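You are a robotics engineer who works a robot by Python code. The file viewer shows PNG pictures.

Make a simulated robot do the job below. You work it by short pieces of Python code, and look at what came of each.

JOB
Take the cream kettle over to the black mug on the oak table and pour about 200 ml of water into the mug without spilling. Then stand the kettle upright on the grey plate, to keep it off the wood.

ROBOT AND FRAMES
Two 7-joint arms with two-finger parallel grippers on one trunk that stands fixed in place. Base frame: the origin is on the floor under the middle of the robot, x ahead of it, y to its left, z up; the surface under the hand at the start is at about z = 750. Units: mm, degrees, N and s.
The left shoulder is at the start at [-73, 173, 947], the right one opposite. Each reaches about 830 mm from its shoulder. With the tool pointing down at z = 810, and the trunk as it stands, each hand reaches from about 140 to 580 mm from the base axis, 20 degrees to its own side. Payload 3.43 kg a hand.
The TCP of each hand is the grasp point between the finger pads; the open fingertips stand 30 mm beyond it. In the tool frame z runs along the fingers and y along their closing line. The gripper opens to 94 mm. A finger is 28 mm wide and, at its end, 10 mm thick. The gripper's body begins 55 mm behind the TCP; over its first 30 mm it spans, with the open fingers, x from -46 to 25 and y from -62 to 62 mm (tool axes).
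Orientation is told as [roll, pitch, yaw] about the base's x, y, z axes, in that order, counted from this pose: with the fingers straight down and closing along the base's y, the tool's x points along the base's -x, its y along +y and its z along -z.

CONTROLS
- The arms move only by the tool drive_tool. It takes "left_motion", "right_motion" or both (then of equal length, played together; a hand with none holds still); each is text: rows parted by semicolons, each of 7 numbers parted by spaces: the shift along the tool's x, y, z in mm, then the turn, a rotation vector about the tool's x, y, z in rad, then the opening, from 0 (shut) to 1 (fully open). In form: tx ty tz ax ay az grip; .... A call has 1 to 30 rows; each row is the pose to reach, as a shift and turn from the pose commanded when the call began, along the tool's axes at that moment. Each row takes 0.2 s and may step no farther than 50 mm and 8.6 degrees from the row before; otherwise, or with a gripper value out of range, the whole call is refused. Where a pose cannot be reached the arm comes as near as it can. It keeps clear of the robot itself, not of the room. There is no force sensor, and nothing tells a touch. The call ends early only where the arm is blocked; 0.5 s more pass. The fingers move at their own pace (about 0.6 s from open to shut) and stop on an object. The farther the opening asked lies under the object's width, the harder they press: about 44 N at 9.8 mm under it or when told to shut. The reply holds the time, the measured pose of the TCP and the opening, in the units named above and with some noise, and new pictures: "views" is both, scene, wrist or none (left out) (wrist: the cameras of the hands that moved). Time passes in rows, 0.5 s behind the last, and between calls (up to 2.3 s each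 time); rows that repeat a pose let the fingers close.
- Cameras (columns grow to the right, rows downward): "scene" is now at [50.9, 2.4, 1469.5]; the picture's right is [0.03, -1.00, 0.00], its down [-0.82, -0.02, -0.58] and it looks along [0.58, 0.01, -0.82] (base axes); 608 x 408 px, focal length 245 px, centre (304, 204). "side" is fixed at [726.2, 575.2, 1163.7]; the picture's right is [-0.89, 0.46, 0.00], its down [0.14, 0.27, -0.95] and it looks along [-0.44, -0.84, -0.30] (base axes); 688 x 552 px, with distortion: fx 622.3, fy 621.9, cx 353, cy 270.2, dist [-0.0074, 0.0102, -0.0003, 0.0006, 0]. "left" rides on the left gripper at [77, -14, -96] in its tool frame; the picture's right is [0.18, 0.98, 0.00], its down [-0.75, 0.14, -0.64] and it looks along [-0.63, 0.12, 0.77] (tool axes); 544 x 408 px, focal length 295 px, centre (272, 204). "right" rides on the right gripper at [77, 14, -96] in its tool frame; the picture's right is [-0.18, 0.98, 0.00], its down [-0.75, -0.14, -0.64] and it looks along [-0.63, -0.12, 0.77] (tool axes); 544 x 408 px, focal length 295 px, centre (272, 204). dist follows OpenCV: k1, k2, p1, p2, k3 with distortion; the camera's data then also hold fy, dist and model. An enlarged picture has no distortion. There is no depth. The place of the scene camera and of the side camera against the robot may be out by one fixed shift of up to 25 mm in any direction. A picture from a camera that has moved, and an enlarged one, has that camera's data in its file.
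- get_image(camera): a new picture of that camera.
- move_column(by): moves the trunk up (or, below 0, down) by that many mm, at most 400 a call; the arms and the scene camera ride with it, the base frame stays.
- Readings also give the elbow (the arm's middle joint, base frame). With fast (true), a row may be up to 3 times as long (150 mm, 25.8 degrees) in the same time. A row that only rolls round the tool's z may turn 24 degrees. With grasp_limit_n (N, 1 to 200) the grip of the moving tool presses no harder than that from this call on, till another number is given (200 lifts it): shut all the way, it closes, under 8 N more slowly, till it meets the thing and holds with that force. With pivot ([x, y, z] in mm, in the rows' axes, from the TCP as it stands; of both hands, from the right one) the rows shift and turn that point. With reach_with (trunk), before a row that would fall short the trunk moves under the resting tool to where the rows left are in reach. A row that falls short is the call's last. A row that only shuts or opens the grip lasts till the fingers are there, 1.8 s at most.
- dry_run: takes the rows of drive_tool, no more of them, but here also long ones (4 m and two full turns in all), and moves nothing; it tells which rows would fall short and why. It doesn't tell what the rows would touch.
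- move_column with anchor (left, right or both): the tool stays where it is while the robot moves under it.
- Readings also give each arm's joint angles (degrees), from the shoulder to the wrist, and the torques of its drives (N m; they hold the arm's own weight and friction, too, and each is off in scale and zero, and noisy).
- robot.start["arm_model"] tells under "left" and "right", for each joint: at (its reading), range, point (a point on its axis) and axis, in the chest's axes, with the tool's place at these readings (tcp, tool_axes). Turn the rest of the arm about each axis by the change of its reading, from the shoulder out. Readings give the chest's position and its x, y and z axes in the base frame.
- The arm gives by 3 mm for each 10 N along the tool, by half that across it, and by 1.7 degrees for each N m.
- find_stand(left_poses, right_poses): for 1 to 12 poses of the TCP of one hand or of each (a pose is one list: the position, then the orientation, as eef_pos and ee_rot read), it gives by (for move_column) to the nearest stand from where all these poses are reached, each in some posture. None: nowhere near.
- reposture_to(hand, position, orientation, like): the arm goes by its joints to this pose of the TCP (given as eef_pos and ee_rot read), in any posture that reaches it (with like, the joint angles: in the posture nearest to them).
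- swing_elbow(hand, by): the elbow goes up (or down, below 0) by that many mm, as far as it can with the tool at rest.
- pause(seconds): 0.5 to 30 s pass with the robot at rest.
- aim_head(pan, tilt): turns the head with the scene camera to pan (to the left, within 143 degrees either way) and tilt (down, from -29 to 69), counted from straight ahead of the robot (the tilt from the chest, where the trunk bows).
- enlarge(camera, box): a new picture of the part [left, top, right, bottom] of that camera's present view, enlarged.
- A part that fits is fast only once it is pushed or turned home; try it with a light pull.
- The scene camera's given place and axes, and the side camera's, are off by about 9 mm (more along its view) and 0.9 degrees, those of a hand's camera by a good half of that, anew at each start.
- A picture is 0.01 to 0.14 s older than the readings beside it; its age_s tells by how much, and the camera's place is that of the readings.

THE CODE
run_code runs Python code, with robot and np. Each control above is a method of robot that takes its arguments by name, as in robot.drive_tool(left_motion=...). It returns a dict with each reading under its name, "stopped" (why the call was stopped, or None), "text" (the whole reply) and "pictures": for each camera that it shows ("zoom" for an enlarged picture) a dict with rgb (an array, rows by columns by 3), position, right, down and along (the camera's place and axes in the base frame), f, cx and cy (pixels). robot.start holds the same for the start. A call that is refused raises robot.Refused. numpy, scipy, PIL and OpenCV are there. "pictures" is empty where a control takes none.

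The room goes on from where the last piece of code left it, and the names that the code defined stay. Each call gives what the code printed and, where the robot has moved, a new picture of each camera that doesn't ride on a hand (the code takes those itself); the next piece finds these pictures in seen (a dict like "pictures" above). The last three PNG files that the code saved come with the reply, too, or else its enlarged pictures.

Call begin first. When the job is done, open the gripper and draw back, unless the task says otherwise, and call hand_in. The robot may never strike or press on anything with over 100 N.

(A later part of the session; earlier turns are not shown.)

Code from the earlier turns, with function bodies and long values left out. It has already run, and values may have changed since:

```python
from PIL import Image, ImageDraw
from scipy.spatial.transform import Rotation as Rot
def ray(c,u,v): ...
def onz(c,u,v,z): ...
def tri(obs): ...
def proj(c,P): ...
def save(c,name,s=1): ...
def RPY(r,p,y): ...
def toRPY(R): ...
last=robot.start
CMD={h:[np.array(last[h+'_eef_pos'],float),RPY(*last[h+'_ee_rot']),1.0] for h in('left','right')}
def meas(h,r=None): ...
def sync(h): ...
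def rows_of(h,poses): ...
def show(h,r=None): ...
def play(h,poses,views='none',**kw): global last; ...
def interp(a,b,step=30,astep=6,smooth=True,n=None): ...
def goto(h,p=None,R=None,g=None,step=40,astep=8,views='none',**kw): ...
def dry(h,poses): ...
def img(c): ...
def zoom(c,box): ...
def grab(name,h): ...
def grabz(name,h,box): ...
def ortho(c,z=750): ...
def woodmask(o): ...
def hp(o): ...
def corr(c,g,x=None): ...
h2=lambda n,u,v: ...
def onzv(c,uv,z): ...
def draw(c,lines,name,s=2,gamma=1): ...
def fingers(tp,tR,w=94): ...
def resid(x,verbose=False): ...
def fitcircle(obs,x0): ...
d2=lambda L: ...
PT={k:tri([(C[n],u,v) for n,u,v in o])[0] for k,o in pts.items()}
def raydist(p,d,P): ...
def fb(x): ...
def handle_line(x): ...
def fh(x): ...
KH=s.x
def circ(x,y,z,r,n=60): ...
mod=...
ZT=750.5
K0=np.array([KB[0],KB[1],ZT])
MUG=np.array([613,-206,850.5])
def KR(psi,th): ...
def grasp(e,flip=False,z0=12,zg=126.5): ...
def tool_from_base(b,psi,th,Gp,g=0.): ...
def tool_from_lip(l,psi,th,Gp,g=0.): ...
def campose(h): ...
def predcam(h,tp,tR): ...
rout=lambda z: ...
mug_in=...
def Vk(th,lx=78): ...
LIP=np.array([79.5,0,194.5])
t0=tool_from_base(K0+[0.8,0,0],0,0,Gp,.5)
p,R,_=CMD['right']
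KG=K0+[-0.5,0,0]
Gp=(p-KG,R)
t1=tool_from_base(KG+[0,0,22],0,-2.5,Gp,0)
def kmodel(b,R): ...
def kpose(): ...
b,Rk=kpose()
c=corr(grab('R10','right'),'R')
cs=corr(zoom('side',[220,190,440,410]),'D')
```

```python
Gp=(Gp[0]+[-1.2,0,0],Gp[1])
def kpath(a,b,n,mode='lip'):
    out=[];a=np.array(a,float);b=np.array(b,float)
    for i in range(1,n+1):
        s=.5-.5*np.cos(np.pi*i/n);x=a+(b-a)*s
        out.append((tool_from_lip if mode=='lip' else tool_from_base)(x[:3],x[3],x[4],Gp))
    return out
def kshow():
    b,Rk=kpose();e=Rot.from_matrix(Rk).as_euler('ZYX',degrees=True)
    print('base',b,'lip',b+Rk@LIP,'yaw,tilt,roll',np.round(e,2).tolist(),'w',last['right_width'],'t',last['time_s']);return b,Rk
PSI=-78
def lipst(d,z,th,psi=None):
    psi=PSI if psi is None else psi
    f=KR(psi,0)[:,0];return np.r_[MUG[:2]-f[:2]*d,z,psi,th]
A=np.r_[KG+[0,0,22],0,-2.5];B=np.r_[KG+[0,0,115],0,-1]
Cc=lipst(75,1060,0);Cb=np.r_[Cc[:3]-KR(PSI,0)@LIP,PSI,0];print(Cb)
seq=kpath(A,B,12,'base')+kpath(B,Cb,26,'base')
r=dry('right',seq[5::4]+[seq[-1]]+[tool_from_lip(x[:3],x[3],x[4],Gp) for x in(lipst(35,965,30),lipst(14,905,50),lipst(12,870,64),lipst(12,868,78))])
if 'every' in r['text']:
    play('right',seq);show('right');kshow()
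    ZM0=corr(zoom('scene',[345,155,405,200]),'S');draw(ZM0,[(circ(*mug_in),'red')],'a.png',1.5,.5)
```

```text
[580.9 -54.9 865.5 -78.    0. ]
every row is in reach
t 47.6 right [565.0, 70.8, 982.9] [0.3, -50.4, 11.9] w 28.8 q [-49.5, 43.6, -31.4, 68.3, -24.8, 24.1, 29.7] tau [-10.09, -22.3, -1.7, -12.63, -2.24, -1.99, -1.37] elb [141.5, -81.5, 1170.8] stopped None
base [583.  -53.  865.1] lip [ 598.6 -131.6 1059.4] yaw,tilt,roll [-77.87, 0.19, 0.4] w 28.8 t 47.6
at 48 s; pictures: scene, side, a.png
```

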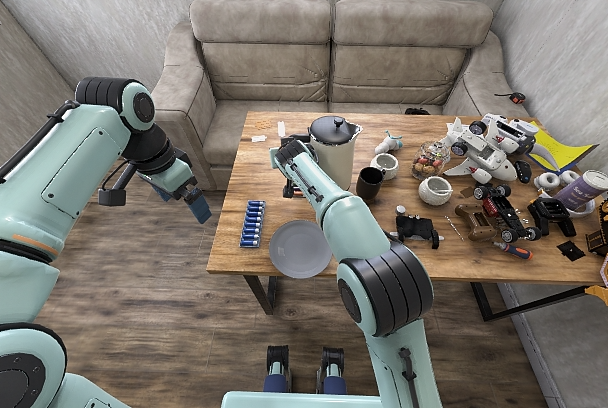

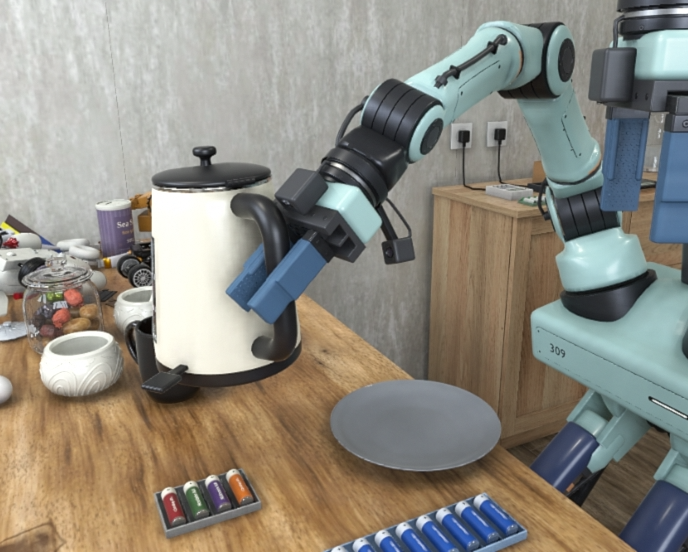

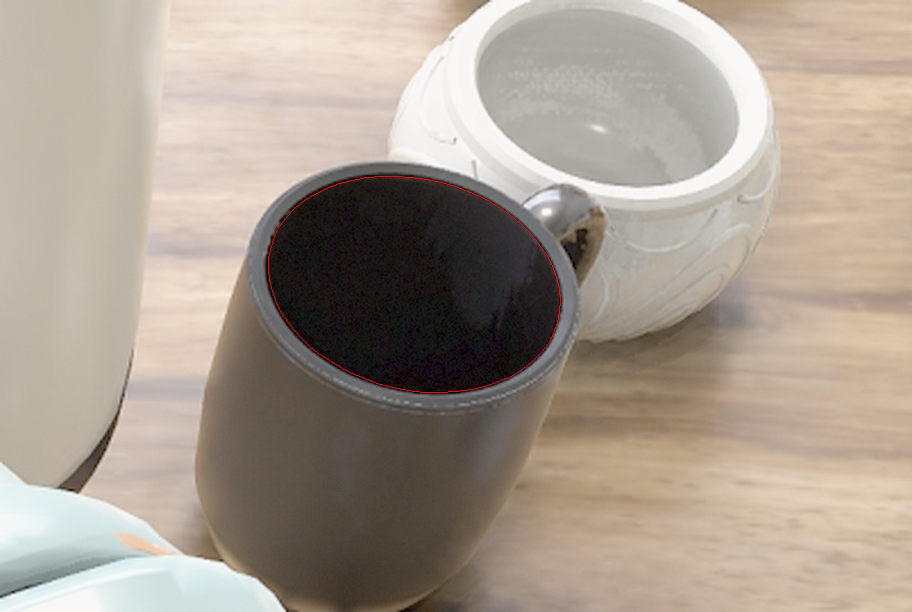

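```python
KP=np.array([(rr*np.cos(a),rr*np.sin(a),z) for z in np.arange(0,195,5.) for rr in[min(79,rout(z+ZT))] for a in np.linspace(0,2*np.pi,72)]+[(62.5+17*s,y*(1-.6*s),170+24.5*s) for s in np.linspace(0,1,8) for y in(-20,0,20)]+[(12,0,226)])
def clear(pose):
    Rk=pose[1]@Gp[1].T;b=pose[0]-Rk@Gp[0];P=KP@Rk.T+b
    dr=np.maximum(np.linalg.norm(P[:,:2]-MUG[:2],axis=1)-43,0);dz=np.maximum(P[:,2]-851,0)
    return np.hypot(dr,dz).min(),P[:,2].min()
S30=lipst(35,975,30);S45=lipst(15,922,45)
seq=kpath(Cc,S30,16)+kpath(S30,S45,12)
print(np.array([clear(s) for s in seq]).min(0))
for x in(lipst(12,890,55),lipst(12,877,60),lipst(12,869,64),lipst(12,866,70),lipst(12,866,78)): print(x,clear(tool_from_lip(x[:3],x[3],x[4],Gp)))
play('right',seq);show('right');b,Rk=kshow();ST=S45
def look(name='a.png',box=(335,140,415,200),gamma=.55,extra=[],s=1.6):
    b,Rk=kpose();c=corr(zoom('scene',box),'S');draw(c,[([b+Rk@LIP],'red')]+extra,name,s,gamma);return c
c=look()
cs=corr(zoom('side',[80,150,330,400]),'D');draw(cs,kmodel(b,Rk),'b.png',1.5,.7)
```

```text
[ 35.8 784.8]
[ 610.5 -194.3  890.   -78.    55. ] (np.float64(27.72421617440491), np.float64(778.848959151866))
[ 610.5 -194.3  877.   -78.    60. ] (np.float64(21.55533778985718), np.float64(780.183012701892))
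[ 610.5 -194.3  869.   -78.    64. ] (np.float64(17.550543335190554), np.float64(784.186208972674))
[ 610.5 -194.3  866.   -78.    70. ] (np.float64(15.000000000000114), np.float64(799.9469284335504))
[ 610.5 -194.3  866.   -78.    78. ] (np.float64(14.999999999999886), np.float64(826.0502499363125))
t 54.4 right [577.5, 6.0, 1012.4] [57.0, -32.7, -28.2] w 27.4 q [-4.1, 33.4, 19.6, 72.4, 11.5, 19.0, 1.5] tau [-10.2, -26.49, 7.61, -11.14, 0.26, -1.94, -0.54] elb [169.7, -236.1, 1152.4] stopped None
base [569.1  -1.8 841. ] lip [ 608.9 -191.3  922.7] yaw,tilt,roll [-78.44, 44.89, -0.31] w 27.4 t 54.4
at 54 s; pictures: scene, side, a.png, b.png
```

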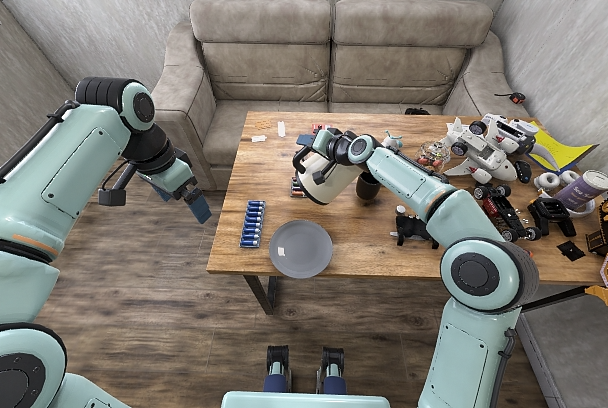

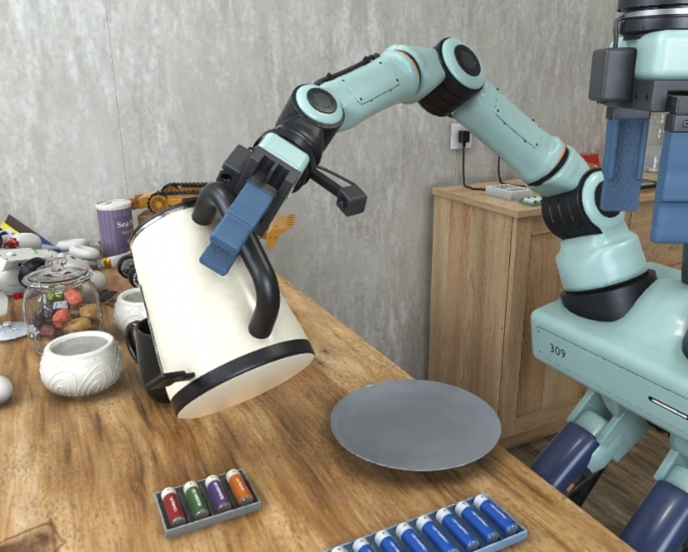

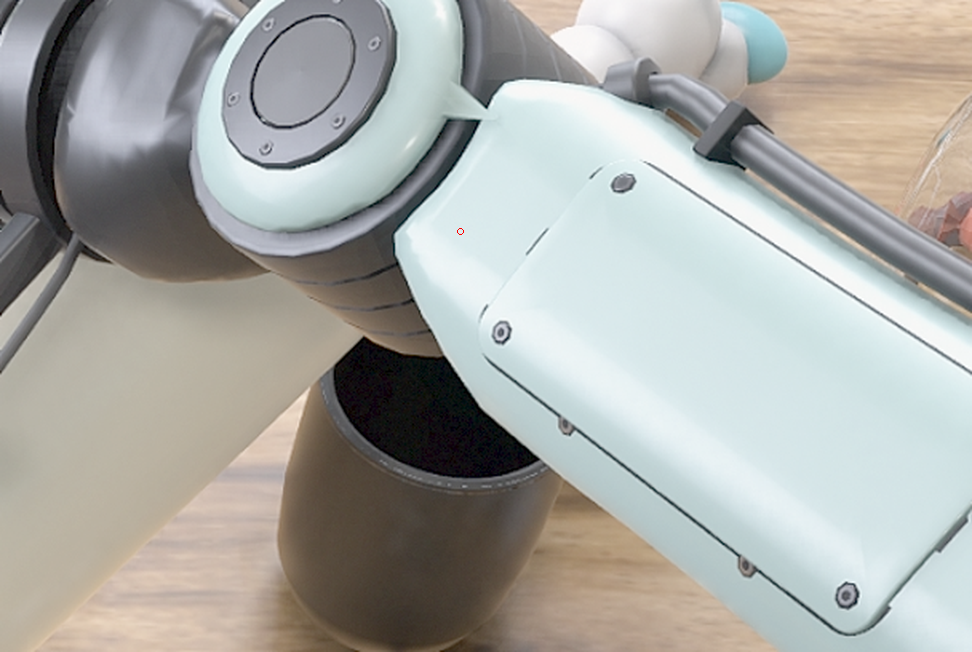

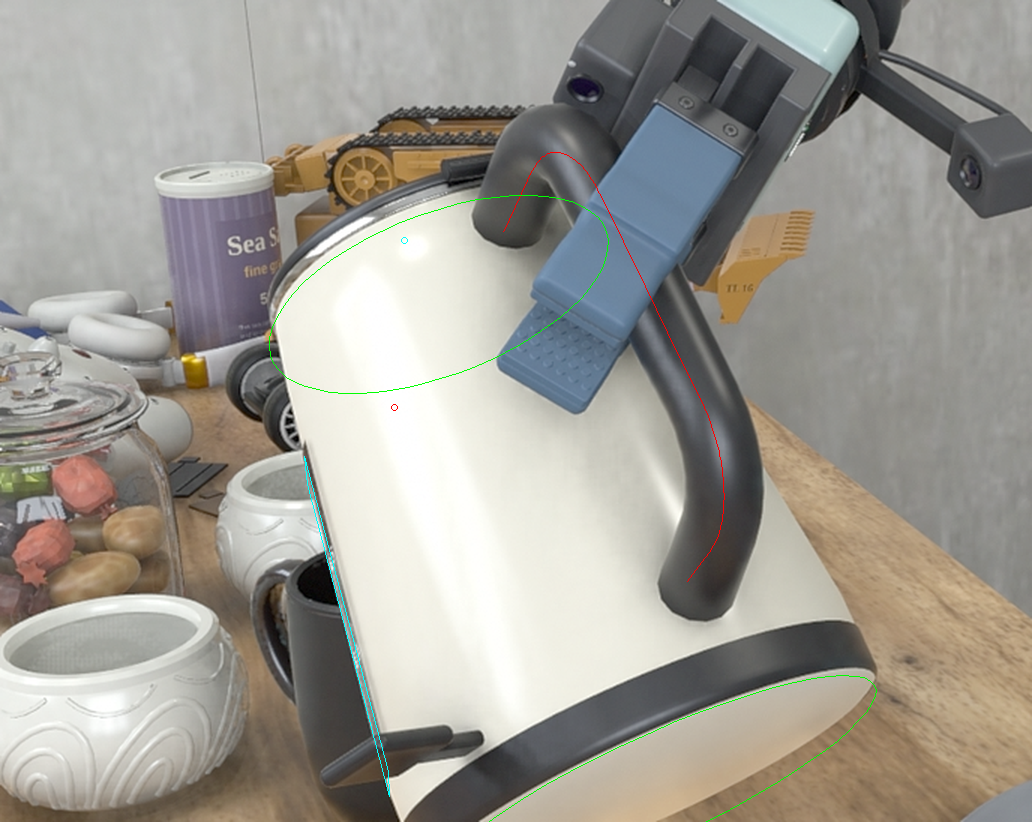

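```python
def segd(P,a,b):
    d=b-a;t=np.clip((P-a)@d/(d@d),0,1);return np.linalg.norm(P-a-t[...,None]*d,axis=-1)
def vismap(head,psi,th,elb=np.array([170,-290,1130.]),n=13):
    x=lipst(12,868,th,psi);tp,tR,_=tool_from_lip(x[:3],psi,th,Gp);Rk=KR(psi,th);b=x[:3]-Rk@LIP
    g=np.linspace(-34,34,n);X,Y=np.meshgrid(-g,-g,indexing='ij');T=np.stack([MUG[0]+X,MUG[1]+Y,np.full_like(X,851)],-1)
    s=np.linspace(0.005,.8,130);P=T[:,:,None]+(head-T)[:,:,None]*s[:,None]
    w=tp-205*tR[:,2];Q=(P-tp)@tR;K=(P-b)@Rk
    arm=(segd(P,w,elb)<42)|(segd(P,w,tp-110*tR[:,2])<42)|(np.linalg.norm(P-w,axis=-1)<55)|((abs(Q[...,0])<30)&(abs(Q[...,1])<50)&(Q[...,2]>-115)&(Q[...,2]<-55))
    cam=(np.linalg.norm(Q-[85,14,-105],axis=-1)<24)|(segd(Q,np.array([30,5,-130.]),np.array([85,14,-112.]))<9)
    rr=np.hypot(K[...,0],K[...,1])
    ket=((K[...,2]>0)&(K[...,2]<200)&(rr<rout(K[...,2]+ZT)))|((K[...,2]>170)&(K[...,2]<195)&(K[...,0]>0)&(K[...,0]<62+(K[...,2]-170)*.7-abs(K[...,1])*.7))
    m=np.where(np.hypot(X,Y)>35,' ',np.where(arm.any(-1),'A',np.where(cam.any(-1),'c',np.where(ket.any(-1),'k','.'))))
    return [''.join(r) for r in m],w
for head in([51,2,1579],[51,2,1469],[51,2,1370],[90,2,1300]):
    ms=[vismap(np.array(head,float),psi,69) for psi in(-40,-50,-60,-70,-80,-90,-100)]
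    print(head,[m[1].round().tolist() for m in ms])
    for i in range(1,12): print(' | '.join(m[0][i] for m in ms))
```

```text
[51, 2, 1579] [[492.0, -297.0, 1079.0], [478.0, -275.0, 1079.0], [468.0, -250.0, 1079.0], [462.0, -224.0, 1079.0], [461.0, -198.0, 1079.0], [465.0, -172.0, 1079.0], [473.0, -146.0, 1079.0]]
   kkkAAAA    |    AAAAAAA    |    AAAAAAA    |    AAAAAAA    |    AAAAAAA    |    AAAAAAA    |    AAAAAAA   
  kkkkAAAAA   |   AAAAAAAAA   |   AAAAAAAAA   |   AAAAAAAAA   |   AAAAAAAAA   |   AAAAAAAAA   |   AAAAAAAAA  
 kkkkkAAAAAA  |  AAAAAAAAAAA  |  AAAAAAAAAAA  |  AAAAAAAAAAA  |  AAAAAAAAAAA  |  AAAAAAAAAAA  |  AAAAAAAAAAA 
 kkkkkAAAAAA  |  AAAAAAAAAAA  |  AAAAAAAAAAA  |  AAAAAAAAAAA  |  AAAAAAAAAAA  |  AAAAAAAAAAA  |  AAAAAAAAAAA 
kkkkkkAAAAAAA | kAAAAAAAAAAAA | AAAAAAAAAAAAA | AAAAAAAAAAAAA | kkkAAAAAAAAAA | AAAAAAAAAAAAA | AAAAAAAAAAAAA
kkkkkkAAAAAAA | kAAAAAAAAAAAA | AAAAAAAAAAAAA | ccAAAAAAAAAAA | kkkkkAAAAAAAA | AAAAAAAAAAAAA | AAAAAAAAAAAAA
kkkkkkAAAAAAA | kAAAAAAAAAAAA | AAAAAAAAAAAAA | cccckkkkAAAAA | kkkkkkAAAAAAA | kAAAAAAAAAAAA | AAAAAAAAAAAAA
 kkkkkAAAAAA  |  AAAAAAAAAAA  |  kkkAkAAAAcc  |  cckkkkkk..A  |  kkkkk.AAAAA  |  AAAAAAAAAAA  |  AAAAAAAAAAA 
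 kkkkkAAAAAA  |  kAAAAAAAAAA  |  cccccccccck  |  ckkkkkkk...  |  kkkkkkAAAAA  |  AAAAAAAAAAA  |  AAAAAAAAAAA 
  kkkkAAAAA   |   kkkkkkkkk   |   cccccccck   |   kkkkkkkk.   |   kkkkk.AAA   |   AAAAAAAAA   |   AAAAAAAAA  
   kkkkkkk    |    kkkkkkc    |    cccccck    |    kkkkkkk    |    kkkk.AA    |    AAAAAAA    |    AAAAAAA   
[51, 2, 1469] [[492.0, -297.0, 1079.0], [478.0, -275.0, 1079.0], [468.0, -250.0, 1079.0], [462.0, -224.0, 1079.0], [461.0, -198.0, 1079.0], [465.0, -172.0, 1079.0], [473.0, -146.0, 1079.0]]
   kkkkkAA    |    AAAAAAA    |    AAAAAAA    |    AAAAkkk    |    kkkkk..    |    AAAAAAA    |    AAAAAAA   
  kkkkkkAAA   |   kAAAAAAAA   |   AAAAAAAAA   |   cckAkkkk.   |   kkkkkk..A   |   kkAAAAAAA   |   AAAAAAAAA  
 kkkkkkkAAAA  |  kAAAAAAAAAA  |  ccccAAAAAAA  |  cckkkkkkk..  |  kkkkkkk..AA  |  kkkAAAAAAAA  |  AAAAAAAAAAA 
 kkkkkkkAAAA  |  kAAAAAAAAAA  |  cccccccccAc  |  ckkkkkkkk..  |  kkkkkkk...A  |  kkkkAAAAAAA  |  AAAAAAAAAAA 
kkkkkkkkAAAAA | kkkAkkkAkkcAc | cccccccccccck | cckkkkkkkk... | kkkkkkkk...AA | kkkkkAAAAAAAA | kAAAAAAAAAAAA
kkkkkkkkAAAAA | kkkkkkkkkcccc | ccccccccccckk | cckkkkkkkk... | kkkkkkk.....A | kkkkk.AAAAAAA | kkAAAAAAAAAAA
kkkkkkkkAAkkk | kkkkkkkkccccc | cccccccccckkk | cckkkkkkkkk.. | kkkkkkkk..... | kkkkk..AAAAAA | kkk.AAAAAAAAA
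 kkkkkkkkkkk  |  kkkkkkkcccc  |  ccccccccckk  |  kkkkkkkkkk.  |  kkkkkkk....  |  kkkk...AAAA  |  k.....AAAAA 
 kkkkkkkkkkk  |  kkkkkkccccc  |  ccccccccckk  |  kkkkkkkkkk.  |  kkkkkkk....  |  kkkk.....AA  |  k......AAAA 
  kkkkkkkkk   |   kkkkkcccc   |   cccccccck   |   kk.kkkkkk   |   kkkkkk...   |   kkk......   |   ......AAA  
   kkkkkkk    |    kkkcccc    |    ccccccc    |    ..kkkkk    |    kkkkk..    |    kk.....    |    ......A   
[51, 2, 1370] [[492.0, -297.0, 1079.0], [478.0, -275.0, 1079.0], [468.0, -250.0, 1079.0], [462.0, -224.0, 1079.0], [461.0, -198.0, 1079.0], [465.0, -172.0, 1079.0], [473.0, -146.0, 1079.0]]
   kkkkkkk    |    kkkkkkk    |    ccccccc    |    kkkkkkk    |    kkkkkk.    |    kkkk...    |    kkk....   
  kkkkkkkkk   |   kkkkkkkkc   |   ccccccccc   |   kkkkkkkkk   |   kkkkkkk..   |   kkkkk....   |   kkkk.....  
 kkkkkkkkkkk  |  kkkkkkkkkcc  |  ccccccccccc  |  kkkkkkkkkkk  |  kkkkkkkk...  |  kkkkkk.....  |  kkkk....... 
 kkkkkkkkkkk  |  kkkkkkkkccc  |  ccccccccccc  |  kkkkkkkkkkk  |  kkkkkkkk...  |  kkkkk......  |  kkk........ 
kkkkkkkkkkkkk | kkkkkkkkkcccc | cccccccccccck | kkkkkkkkkkkk. | kkkkkkkkk.... | kkkkkk....... | kkk..........
kkkkkkkkkkkkk | kkkkkkkkkcccc | kcccccccccckk | kkkkkkkkkkkkk | kkkkkkkkk.... | kkkkkk....... | kkk..........
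kkkkkkkkkkkkk | kkkkkkkkkcccc | kcccccccccckk | kkkkkkkkkkkkk | kkkkkkkkk.... | ..kkkk....... | .............
 kkkkkkkkkkk  |  kkkkkkkkkcc  |  kccccccckkk  |  kkkk.kkkkkk  |  k..kkkkkk..  |  ...kk......  |  ........... 
 kkkkkkkkkkk  |  kkkkkkkkkcc  |  kkccccc.kkk  |  kkk...kkkkk  |  ......kkk..  |  ...........  |  ........... 
  kkkkkkkkk   |   kkkkkkkkc   |   kkkk.....   |   k........   |   .........   |   .........   |   .........  
   kkkkkkk    |    kkkkkk.    |    kkk....    |    .......    |    .......    |    .......    |    .......   
[90, 2, 1300] [[492.0, -297.0, 1079.0], [478.0, -275.0, 1079.0], [468.0, -250.0, 1079.0], [462.0, -224.0, 1079.0], [461.0, -198.0, 1079.0], [465.0, -172.0, 1079.0], [473.0, -146.0, 1079.0]]
   kkkkkkk    |    kkkkkkk    |    ccccccc    |    kkkkkkk    |    kkkkkkk    |    kkkkk..    |    kkk....   
  kkkkkkkkk   |   kkkkkkkkk   |   kcccccccc   |   kkkkkkkkk   |   kkkkkkkk.   |   kkkkk....   |   kkkk.....  
 kkkkkkkkkkk  |  kkkkkkkkkkk  |  kkkcccccccc  |  kkkkkkkkkkk  |  kkkkkkkkk..  |  kkkkkk.....  |  kkkk....... 
 kkkkkkkkkkk  |  kkkkkkkkkkk  |  kkkcccccccc  |  kkkkkkkkkkk  |  kkkkkkkkkk.  |  kkkkkk.....  |  kkk........ 
kkkkkkkkkkkkk | kkkkkkkkkkkkk | kkkkkkccccckk | kkkkkkkkkkkkk | kkkkkkkkkkk.. | kk.kkkk...... | ..k..........
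kkkkkkkkkkkkk | kkkkkkkkkkkkk | kkkkkkkkkkkkk | kkkkkkkkkkkkk | kkkkkkkkkkk.. | ....kkk...... | .............
kkkkkkkkkkkkk | kkkkkkkkkkkkk | kkkkkkkkkkkkk | kkkkkk.kkkkkk | kkk....kkkk.. | ......k...... | .............
 kkkkkkkkkkk  |  kkkkkkkkkk.  |  kkkkkkk...k  |  kkkk.....kk  |  ........kk.  |  ...........  |  ........... 
 kkkkkkkkkkk  |  kkkkkkkkkk.  |  kkkkkk.....  |  kkk........  |  ...........  |  ...........  |  ........... 
  kkkkkkkkk   |   kkkkkkkk.   |   kkkk.....   |   k........   |   .........   |   .........   |   .........  
   kkkkkkk    |    kkkkkk.    |    kk.....    |    .......    |    .......    |    .......    |    .......
at 54 s; pictures: none, as the robot has not moved
```

```python
last=robot.move_column(by=-100,anchor='right');print(last['text']);sync('left');kshow()
p,R=meas('right');print('dev from command',p-CMD['right'][0],np.degrees(Rot.from_matrix(CMD['right'][1].T@R).as_rotvec()))
PSI=-98
S45b=lipst(15,922,45)
r=dry('right',[tool_from_lip(x[:3],x[3],x[4],Gp) for x in(S45b,lipst(12,890,55),lipst(12,870,64),lipst(12,866,72),lipst(12,866,82),lipst(35,975,30),lipst(75,1060,0))])
```

```text
time_s: 56.7
left_eef_pos: [330.0, 258.5, 979.9]
left_ee_rot: [0.0, 0.2, -30.0]
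left_width: 93.9
left_joint angles: [-15.1, 2.9, -5.1, 75.4, -21.4, 92.6, -24.7]
left_joint torques: [-3.1, -9.02, 2.6, -5.37, -0.05, 0.05, 0.03]
left_elbow: [33.2, 273.9, 1139.8]
right_eef_pos: [577.6, 5.9, 1012.1]
right_ee_rot: [57.2, -32.8, -27.8]
right_width: 27.4
right_joint angles: [-12.5, 31.4, 16.0, 55.0, 2.0, 35.1, 14.3]
right_joint torques: [-10.09, -26.43, 6.18, -11.49, 0.74, -2.61, -0.55]
right_elbow: [160.8, -209.7, 1063.1]
trunk travel left (down, up): [-125.0, 210.0]
chest position: [-106.6, -0.4, 858.1]
chest axes: [[0.978, 0.0, -0.2085], [0.0, 1.0, 0.0001], [0.2085, -0.0001, 0.978]]
head pan, tilt: [1.4, 54.7]
base [569.7  -1.7 840.6] lip [ 611.  -190.9  922.1] yaw,tilt,roll [-77.75, 44.96, -0.05] w 27.4 t 56.7
dev from command [ 0.2  0.3 -0. ] [-0.1  0.2 -0.1]
right hand would fall short: row 6, 7 (row 6: the arm is stretched; short by 51.0 mm and 19.0 degrees; the last pose is in reach with the trunk moved by 200.0 mm; with reach_with the robot looks for a place from which the rows are in reach)
at 57 s; pictures: scene, side
```

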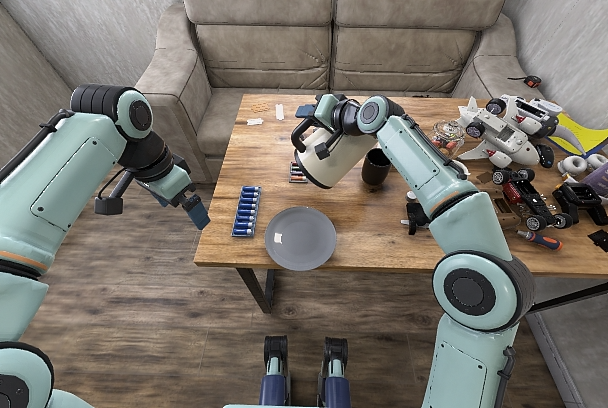

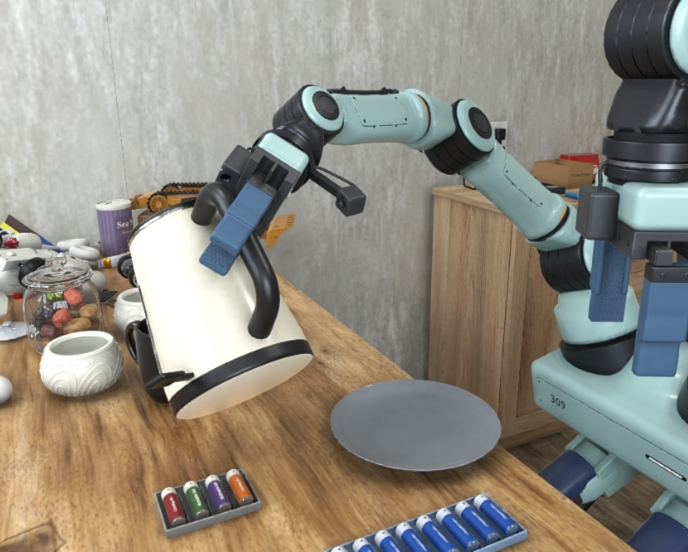

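```python
PSI=-96
def kgo(S,n):
    global ST
    seq=kpath(ST,S,n);cl=np.array([clear(s) for s in seq]).min(0)
    assert cl[0]>9 and cl[1]>772,cl
    r=play('right',seq);ST=S;show('right');return kshow()
kgo(lipst(13,896,54),20)
u,v=proj(corr(img('scene'),'S'),MUG)[0];print(u,v)
BOX=(int(u-45),int(v-42),int(u+45),int(v+22))
c=look(box=BOX,extra=[(circ(*mug_in),'red')])
```

```text
t 61.1 right [642.5, -11.7, 1016.9] [64.7, -26.7, -49.6] w 27.4 q [-20.0, 41.5, 2.8, 37.9, -2.5, 30.7, 36.7] tau [-10.68, -27.57, 4.13, -12.56, 0.51, -3.1, -0.36] elb [190.2, -170.1, 1033.9] stopped None
base [634.8  10.1 846.7] lip [ 614.5 -192.9  897.1] yaw,tilt,roll [-96.05, 53.87, -0.35] w 27.4 t 61.1
379.73666864823576 157.4126120252833
at 61 s; pictures: scene, side, a.png
```

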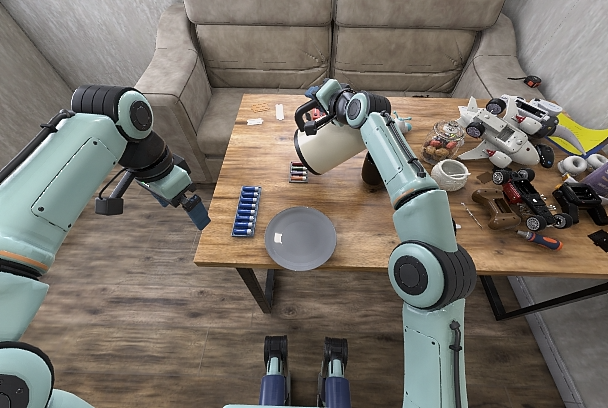

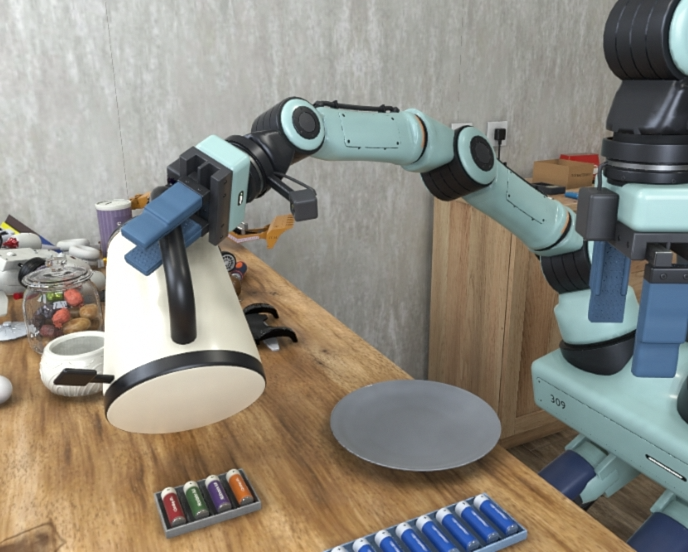

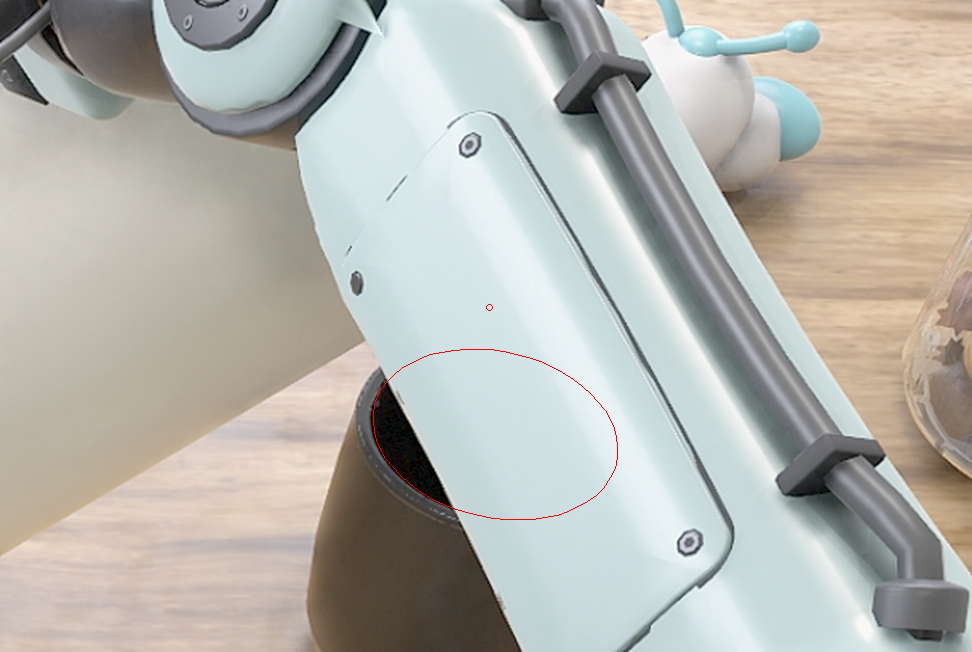

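```python
last=robot.swing_elbow(hand='right',by=-55);print(last['text'][-300:]);show('right');kshow()
c=look(box=BOX,extra=[(circ(*mug_in),'red')])
head=c['position'];print(head)
for th in(54,64,70):
    ms=[vismap(head,psi,th,elb=np.array([215,-250,985.])) for psi in(-80,-85,-90,-96,-102)]
    print(th,[m[1].round().tolist() for m in ms])
    for i in range(1,12): print(' | '.join(m[0][i] for m in ms))
```

```text
58.5]
right_joint torques: [-11.08, -29.31, 7.6, -5.67, -0.24, -3.33, -0.32]
right_elbow: [209.0, -201.2, 1001.5]
trunk travel left (down, up): [-129.0, 207.0]
chest position: [-107.7, 0.6, 860.0]
chest axes: [[0.9781, 0.0, -0.208], [0.0, 1.0, 0.0], [0.208, 0.0, 0.9781]]
head pan, tilt: [1.4, 54.7]
t 63.6 right [642.7, -11.8, 1016.7] [65.0, -26.6, -49.7] w 27.4 q [-3.3, 48.0, 55.7, 38.5, -61.2, 37.8, 58.5] tau [-11.08, -29.31, 7.6, -5.67, -0.24, -3.33, -0.32] elb [209.0, -201.2, 1001.5] stopped None
base [635.4  10.7 846.5] lip [ 615.1 -192.5  896.1] yaw,tilt,roll [-95.86, 54.13, -0.16] w 27.4 t 63.6
[  59.    10.7 1378.8]
54 [[452.0, -145.0, 1066.0], [458.0, -131.0, 1066.0], [465.0, -118.0, 1066.0], [475.0, -103.0, 1066.0], [487.0, -89.0, 1066.0]]
   AAAAAAA    |    AAAAAAA    |    AAAAAAA    |    AAAAAAA    |    AAAAAAA   
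  AAAAAAAAA   |   AAAAAAAAA   |   AAAAAAAAA   |   AAAAAAAAA   |   AAAAAAAAA  
 AAAAAAAAAAA  |  AAAAAAAAAAA  |  AAAAAAAAAAA  |  AAAAAAAAAAA  |  AAAAAAAAAAA 
 AAAAAAAAAAA  |  AAAAAAAAAAA  |  AAAAAAAAAAA  |  AAAAAAAAAAA  |  AAAAAAAAAAA 
AAAAAAAAAAAAA | AAAAAAAAAAAAA | AAAAAAAAAAAAA | AAAAAAAAAAAAA | AAAAAAAAAAAAA
kAAAAAAAAAAAA | AAAAAAAAAAAAA | AAAAAAAAAAAAA | AAAAAAAAAAAAA | AAAAAAAAAAAAA
kkAAAAAAAAAAA | AAAAAAAAAAAAA | AAAAAAAAAAAAA | AAAAAAAAAAAAA | AAAAAAAAAAAAA
 kkAAAAAAAAA  |  kAAAAAAAAAA  |  AAAAAAAAAAA  |  AAAAAAAAAAA  |  AAAAAAAAAAA 
 kkkkAAAAAAA  |  kAAAAAAAAAA  |  AAAAAAAAAAA  |  AAAAAAAAAAA  |  AAAAAAAAAAA 
  kkkAAAAAA   |   AAAAAAAAA   |   AAAAAAAAA   |   AAAAAAAAA   |   AAAAAAAAA  
   kkAAAAA    |    AAAAAAA    |    AAAAAAA    |    AAAAAAA    |    AAAAAAA   
64 [[458.0, -180.0, 1076.0], [461.0, -166.0, 1076.0], [465.0, -153.0, 1076.0], [471.0, -138.0, 1076.0], [479.0, -124.0, 1076.0]]
   kkkkk..    |    kkkk.AA    |    kkkAAAA    |    kAAAAAA    |    AAAAAAA   
  kkkkkk...   |   kkkkk..AA   |   kkkk.AAAA   |   kkAAAAAAA   |   AAAAAAAAA  
 kkkkkkk....  |  kkkkkk...AA  |  kkkkk..AAAA  |  kkkAAAAAAAA  |  AAAAAAAAAAA 
 kkkkkkk....  |  kkkkkk....A  |  kkkk...AAAA  |  kkkAAAAAAAA  |  kAAAAAAAAAA 
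kkkkkkk...... | kkkkkk.....AA | kkkkk...AAAAA | kkkk.AAAAAAAA | kkAAAAAAAAAAA
kkkkkkkk..... | kkkkkk.....AA | kkkkk...AAAAA | kkkk.AAAAAAAA | k.AAAAAAAAAAA
kkkkkkkk..... | kkkkkk.....AA | kkkkk...AAAAA | kkk..AAAAAAAA | ..AAAAAAAAAAA
 kkkkkkk....  |  kkkkk.....A  |  kkkk...AAAA  |  k...AAAAAAA  |  ..AAAAAAAAA 
 .kkkkkk....  |  .kkkk.....A  |  .kkk....AAA  |  .....AAAAAA  |  ..AAAAAAAAA 
  ..kkkk...   |   ..kk.....   |   .......AA   |   ....AAAAA   |   .AAAAAAAA  
   .....k.    |    .......    |    ......A    |    ...AAAA    |    AAAAAAA   
70 [[462.0, -201.0, 1079.0], [463.0, -188.0, 1079.0], [465.0, -175.0, 1079.0], [469.0, -160.0, 1079.0], [475.0, -145.0, 1079.0]]
   kkkkkk.    |    kkkkk..    |    kkkk...    |    kkkk..A    |    kkkAAAA   
  kkkkkkk..   |   kkkkkk...   |   kkkkk....   |   kkkk....A   |   kkkkAAAAA  
 kkkkkkkk...  |  kkkkkkk....  |  kkkkkk.....  |  kkkkk....AA  |  kkkk.AAAAAA 
 kkkkkkkk...  |  kkkkkkk....  |  kkkkk......  |  kkkk.....AA  |  kkk...AAAAA 
kkkkkkkkkk... | kkkkkkkk..... | kkkkkk....... | kkkkk.....AAA | kkk....AAAAAA
kkkkkkkkkk... | kkkkkkkk..... | kkkkkk....... | .kkkk.....AAA | kk.....AAAAAA
kkkkkkkkkk... | kkkkkkkk..... | ..kkkk....... | ..kk......AAA | .k.....AAAAAA
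 k..kkkkkk..  |  ...kkkk....  |  ...kk......  |  ..k......AA  |  ......AAAAA 
 ......kkk..  |  .....kk....  |  ....k......  |  .........AA  |  .......AAAA 
  .......k.   |   .........   |   .........   |   .........   |   ......AAA  
   .......    |    .......    |    .......    |    .......    |    .....AA
at 64 s; pictures: scene, side, a.png
```

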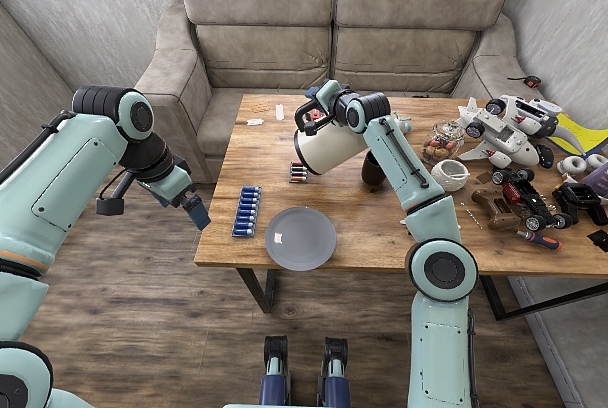

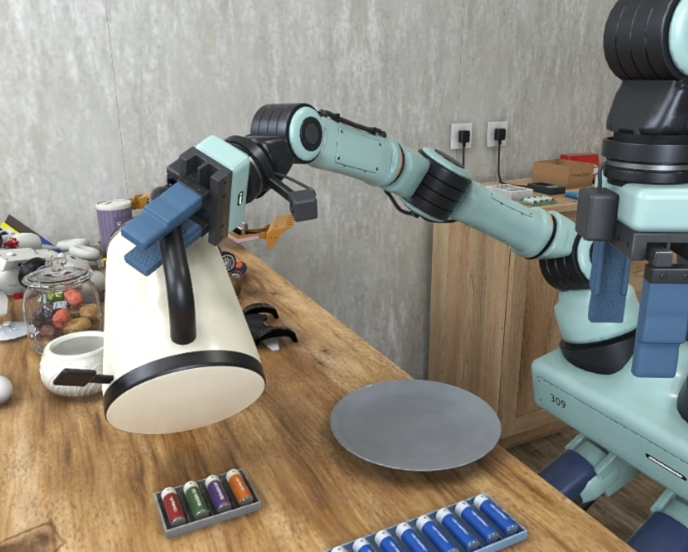

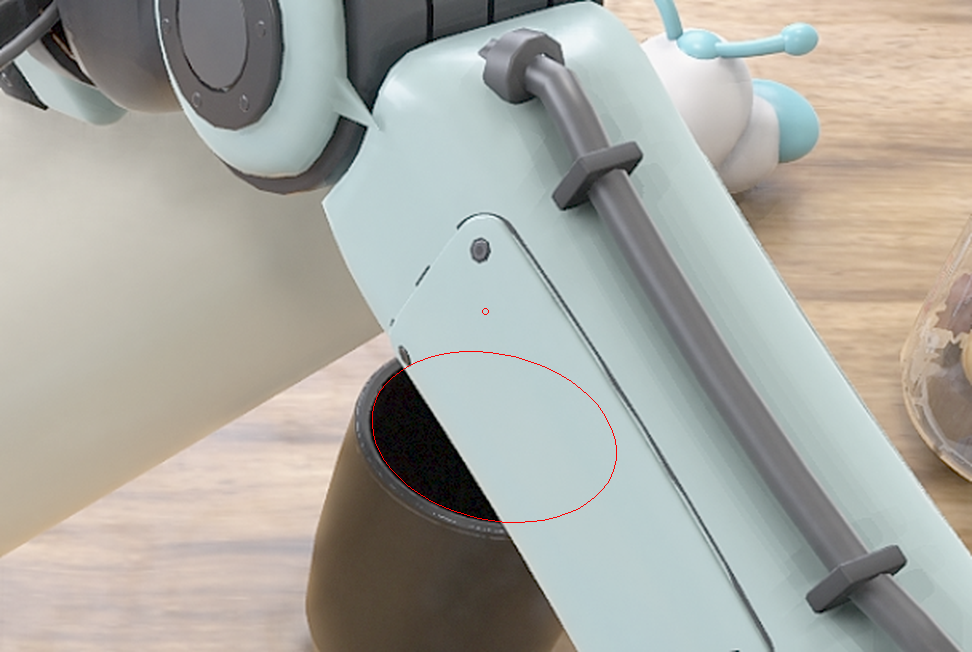

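```python
PSI=-88
kgo(lipst(13,880,59),14)
c=look(box=BOX,extra=[(circ(*mug_in),'red')])
```

```text
t 67.0 right [616.1, -21.5, 1015.7] [68.7, -23.3, -43.7] w 27.4 q [9.4, 44.9, 65.5, 51.9, -52.2, 33.5, 52.2] tau [-10.5, -27.3, 10.44, -5.23, 0.29, -3.4, -0.14] elb [196.5, -253.9, 1001.3] stopped None
base [605.5  13.8 847.9] lip [ 612.3 -193.7  880.5] yaw,tilt,roll [-88.29, 58.84, -0.15] w 27.4 t 67.0
at 67 s; pictures: scene, side, a.png
```

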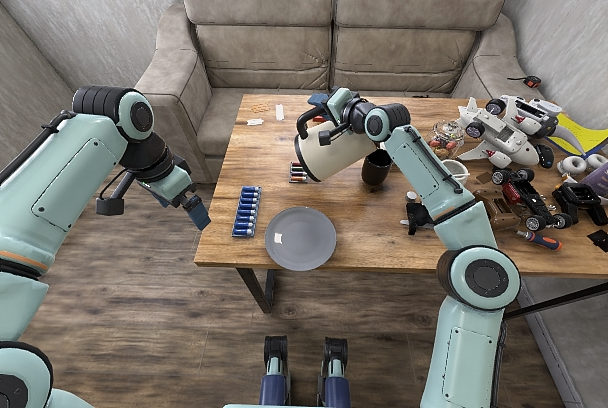

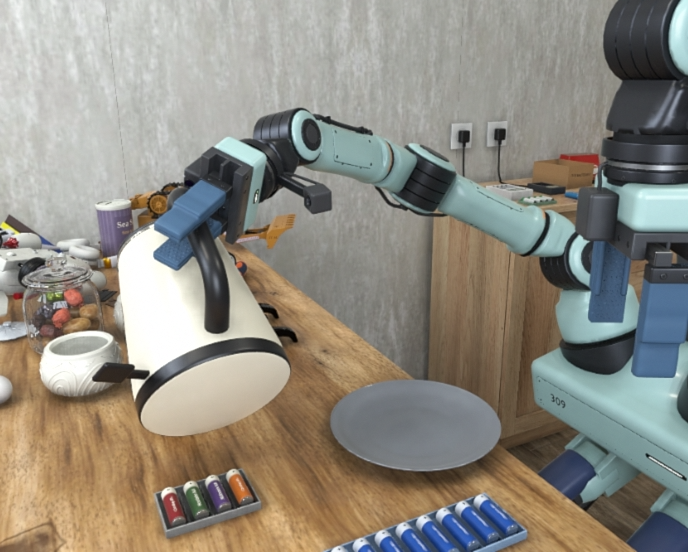

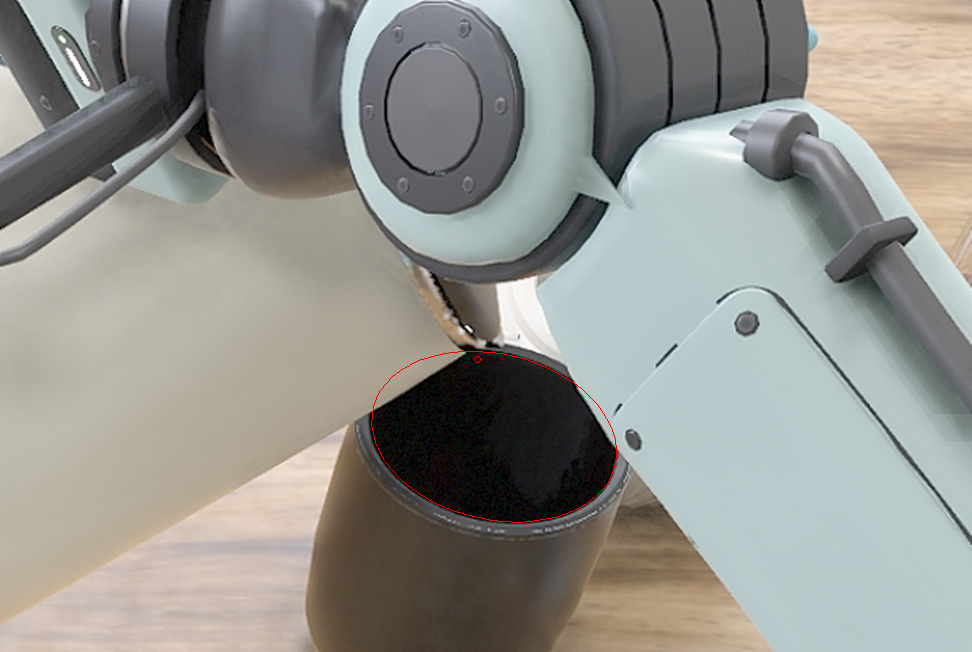

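```python
sync('left')
RL=RPY(0,-52,-22);pL=np.array([395,-80,885.])
pc=predcam('left',pL,RL);print(pc['position'],proj(pc,[[613,-194,868],MUG]))
r=dry('left',[(np.array([340,90,930.]),RPY(0,-40,-25),1),(pL,RL,1)])
if 'every' in r['text']:
    goto('left',[340,90,930.],RPY(0,-40,-25));goto('left',pL,RL,step=25)
    cl=corr(img('left'),'L');save(cl,'b.png',1.5)
    u,v=proj(cl,[613,-198,862])[0];LBOX=(int(u-52),int(v-39),int(u+52),int(v+39))
    def lookL(name='b.png',gamma=.7,s=1.6):
        b,Rk=kpose();c=corr(zoom('left',LBOX),'L');draw(c,[([b+Rk@LIP],'red'),(circ(*mug_in),'red')],name,s,gamma)
        Image.open(name).rotate(180).save(name);return c
    cl=lookL('c.png')
```

```text
[274.9 -38.3 889. ] [[222.8 174.3]
 [216.  159.3]]
every row is in reach
t 70.6 left [339.4, 88.9, 931.9] [-0.1, -40.0, -24.7] w 93.9 q [-12.7, -10.3, 12.7, 118.2, -29.2, 30.6, 10.5] tau [-2.64, -7.32, 2.63, -5.66, -0.1, -1.01, -0.03] elb [-39.8, 282.6, 1158.0] stopped None
t 73.4 left [395.0, -78.8, 885.9] [0.0, -52.2, -22.2] w 93.9 q [-20.3, 17.9, 25.7, 111.8, -96.8, 35.2, 84.6] tau [-4.66, -11.67, 3.64, -5.49, -0.88, 0.14, 0.02] elb [95.7, 218.6, 1119.3] stopped None
at 73 s; pictures: scene, side, b.png, c.png
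```

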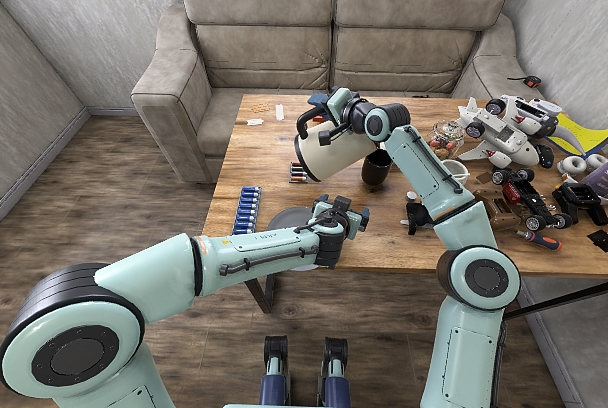

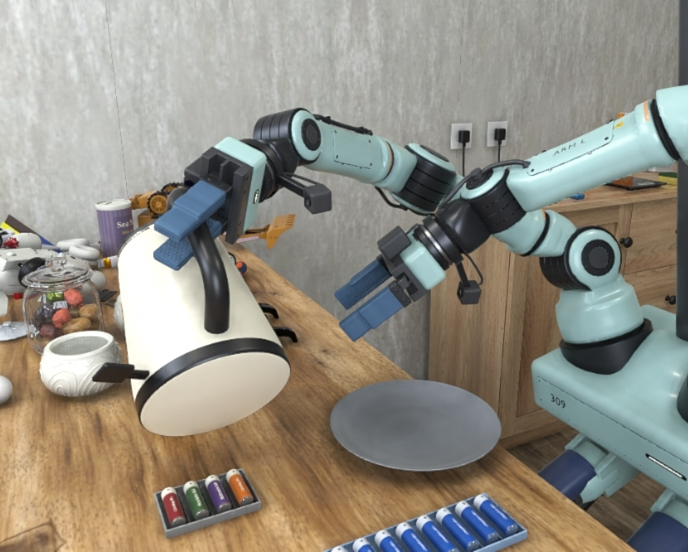

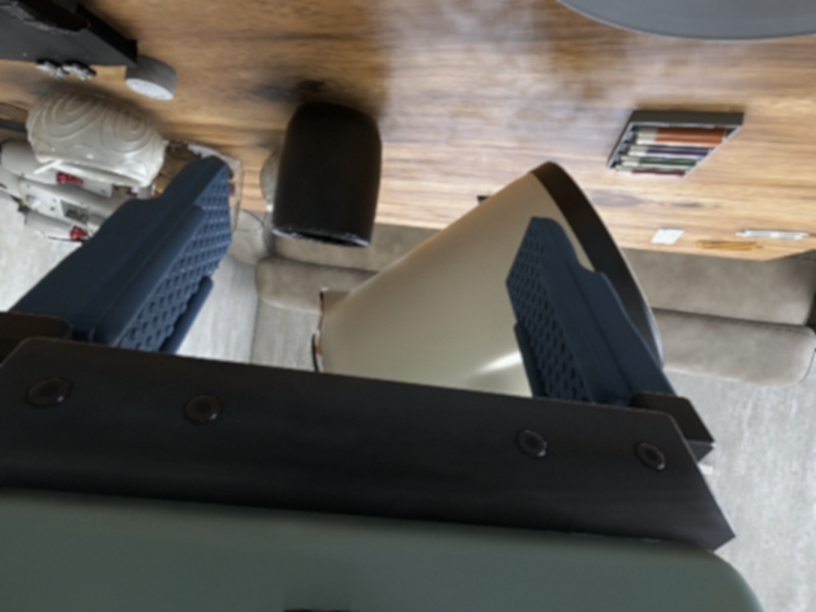

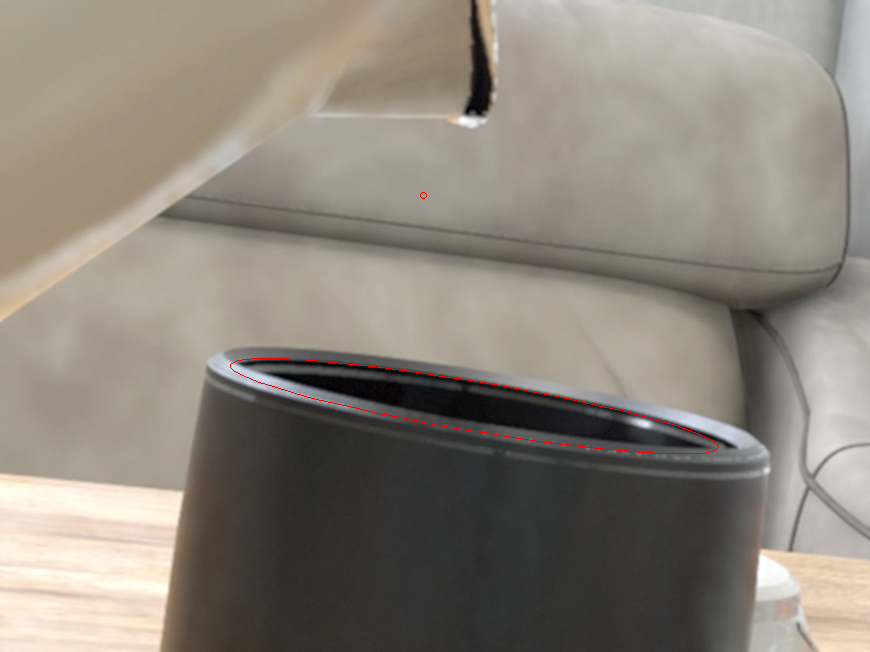

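```python
print('lip',tri([(cl,(870-485)/1.6,(652-122)/1.6),(c,480/1.6,347/1.6)]))
b,Rk=kshow()
cL=corr(zoom('left',[130,60,470,290]),'L');draw(cL,kmodel(b,Rk),'a.png',2,.7)
cD=corr(zoom('side',[70,170,350,450]),'D');draw(cD,kmodel(b,Rk),'b.png',1.6,.7)
cR=corr(grab('R11','right'),'R');draw(cR,kmodel(b,Rk)[:1],'c.png',2,.7)
```

```text
lip (array([ 601.9, -193. ,  893. ]), array([3.4, 3.4]))
base [605.5  13.9 847.9] lip [ 612.3 -193.6  880.5] yaw,tilt,roll [-88.29, 58.84, -0.15] w 27.4 t 73.4
at 73 s; pictures: a.png, b.png, c.png
```

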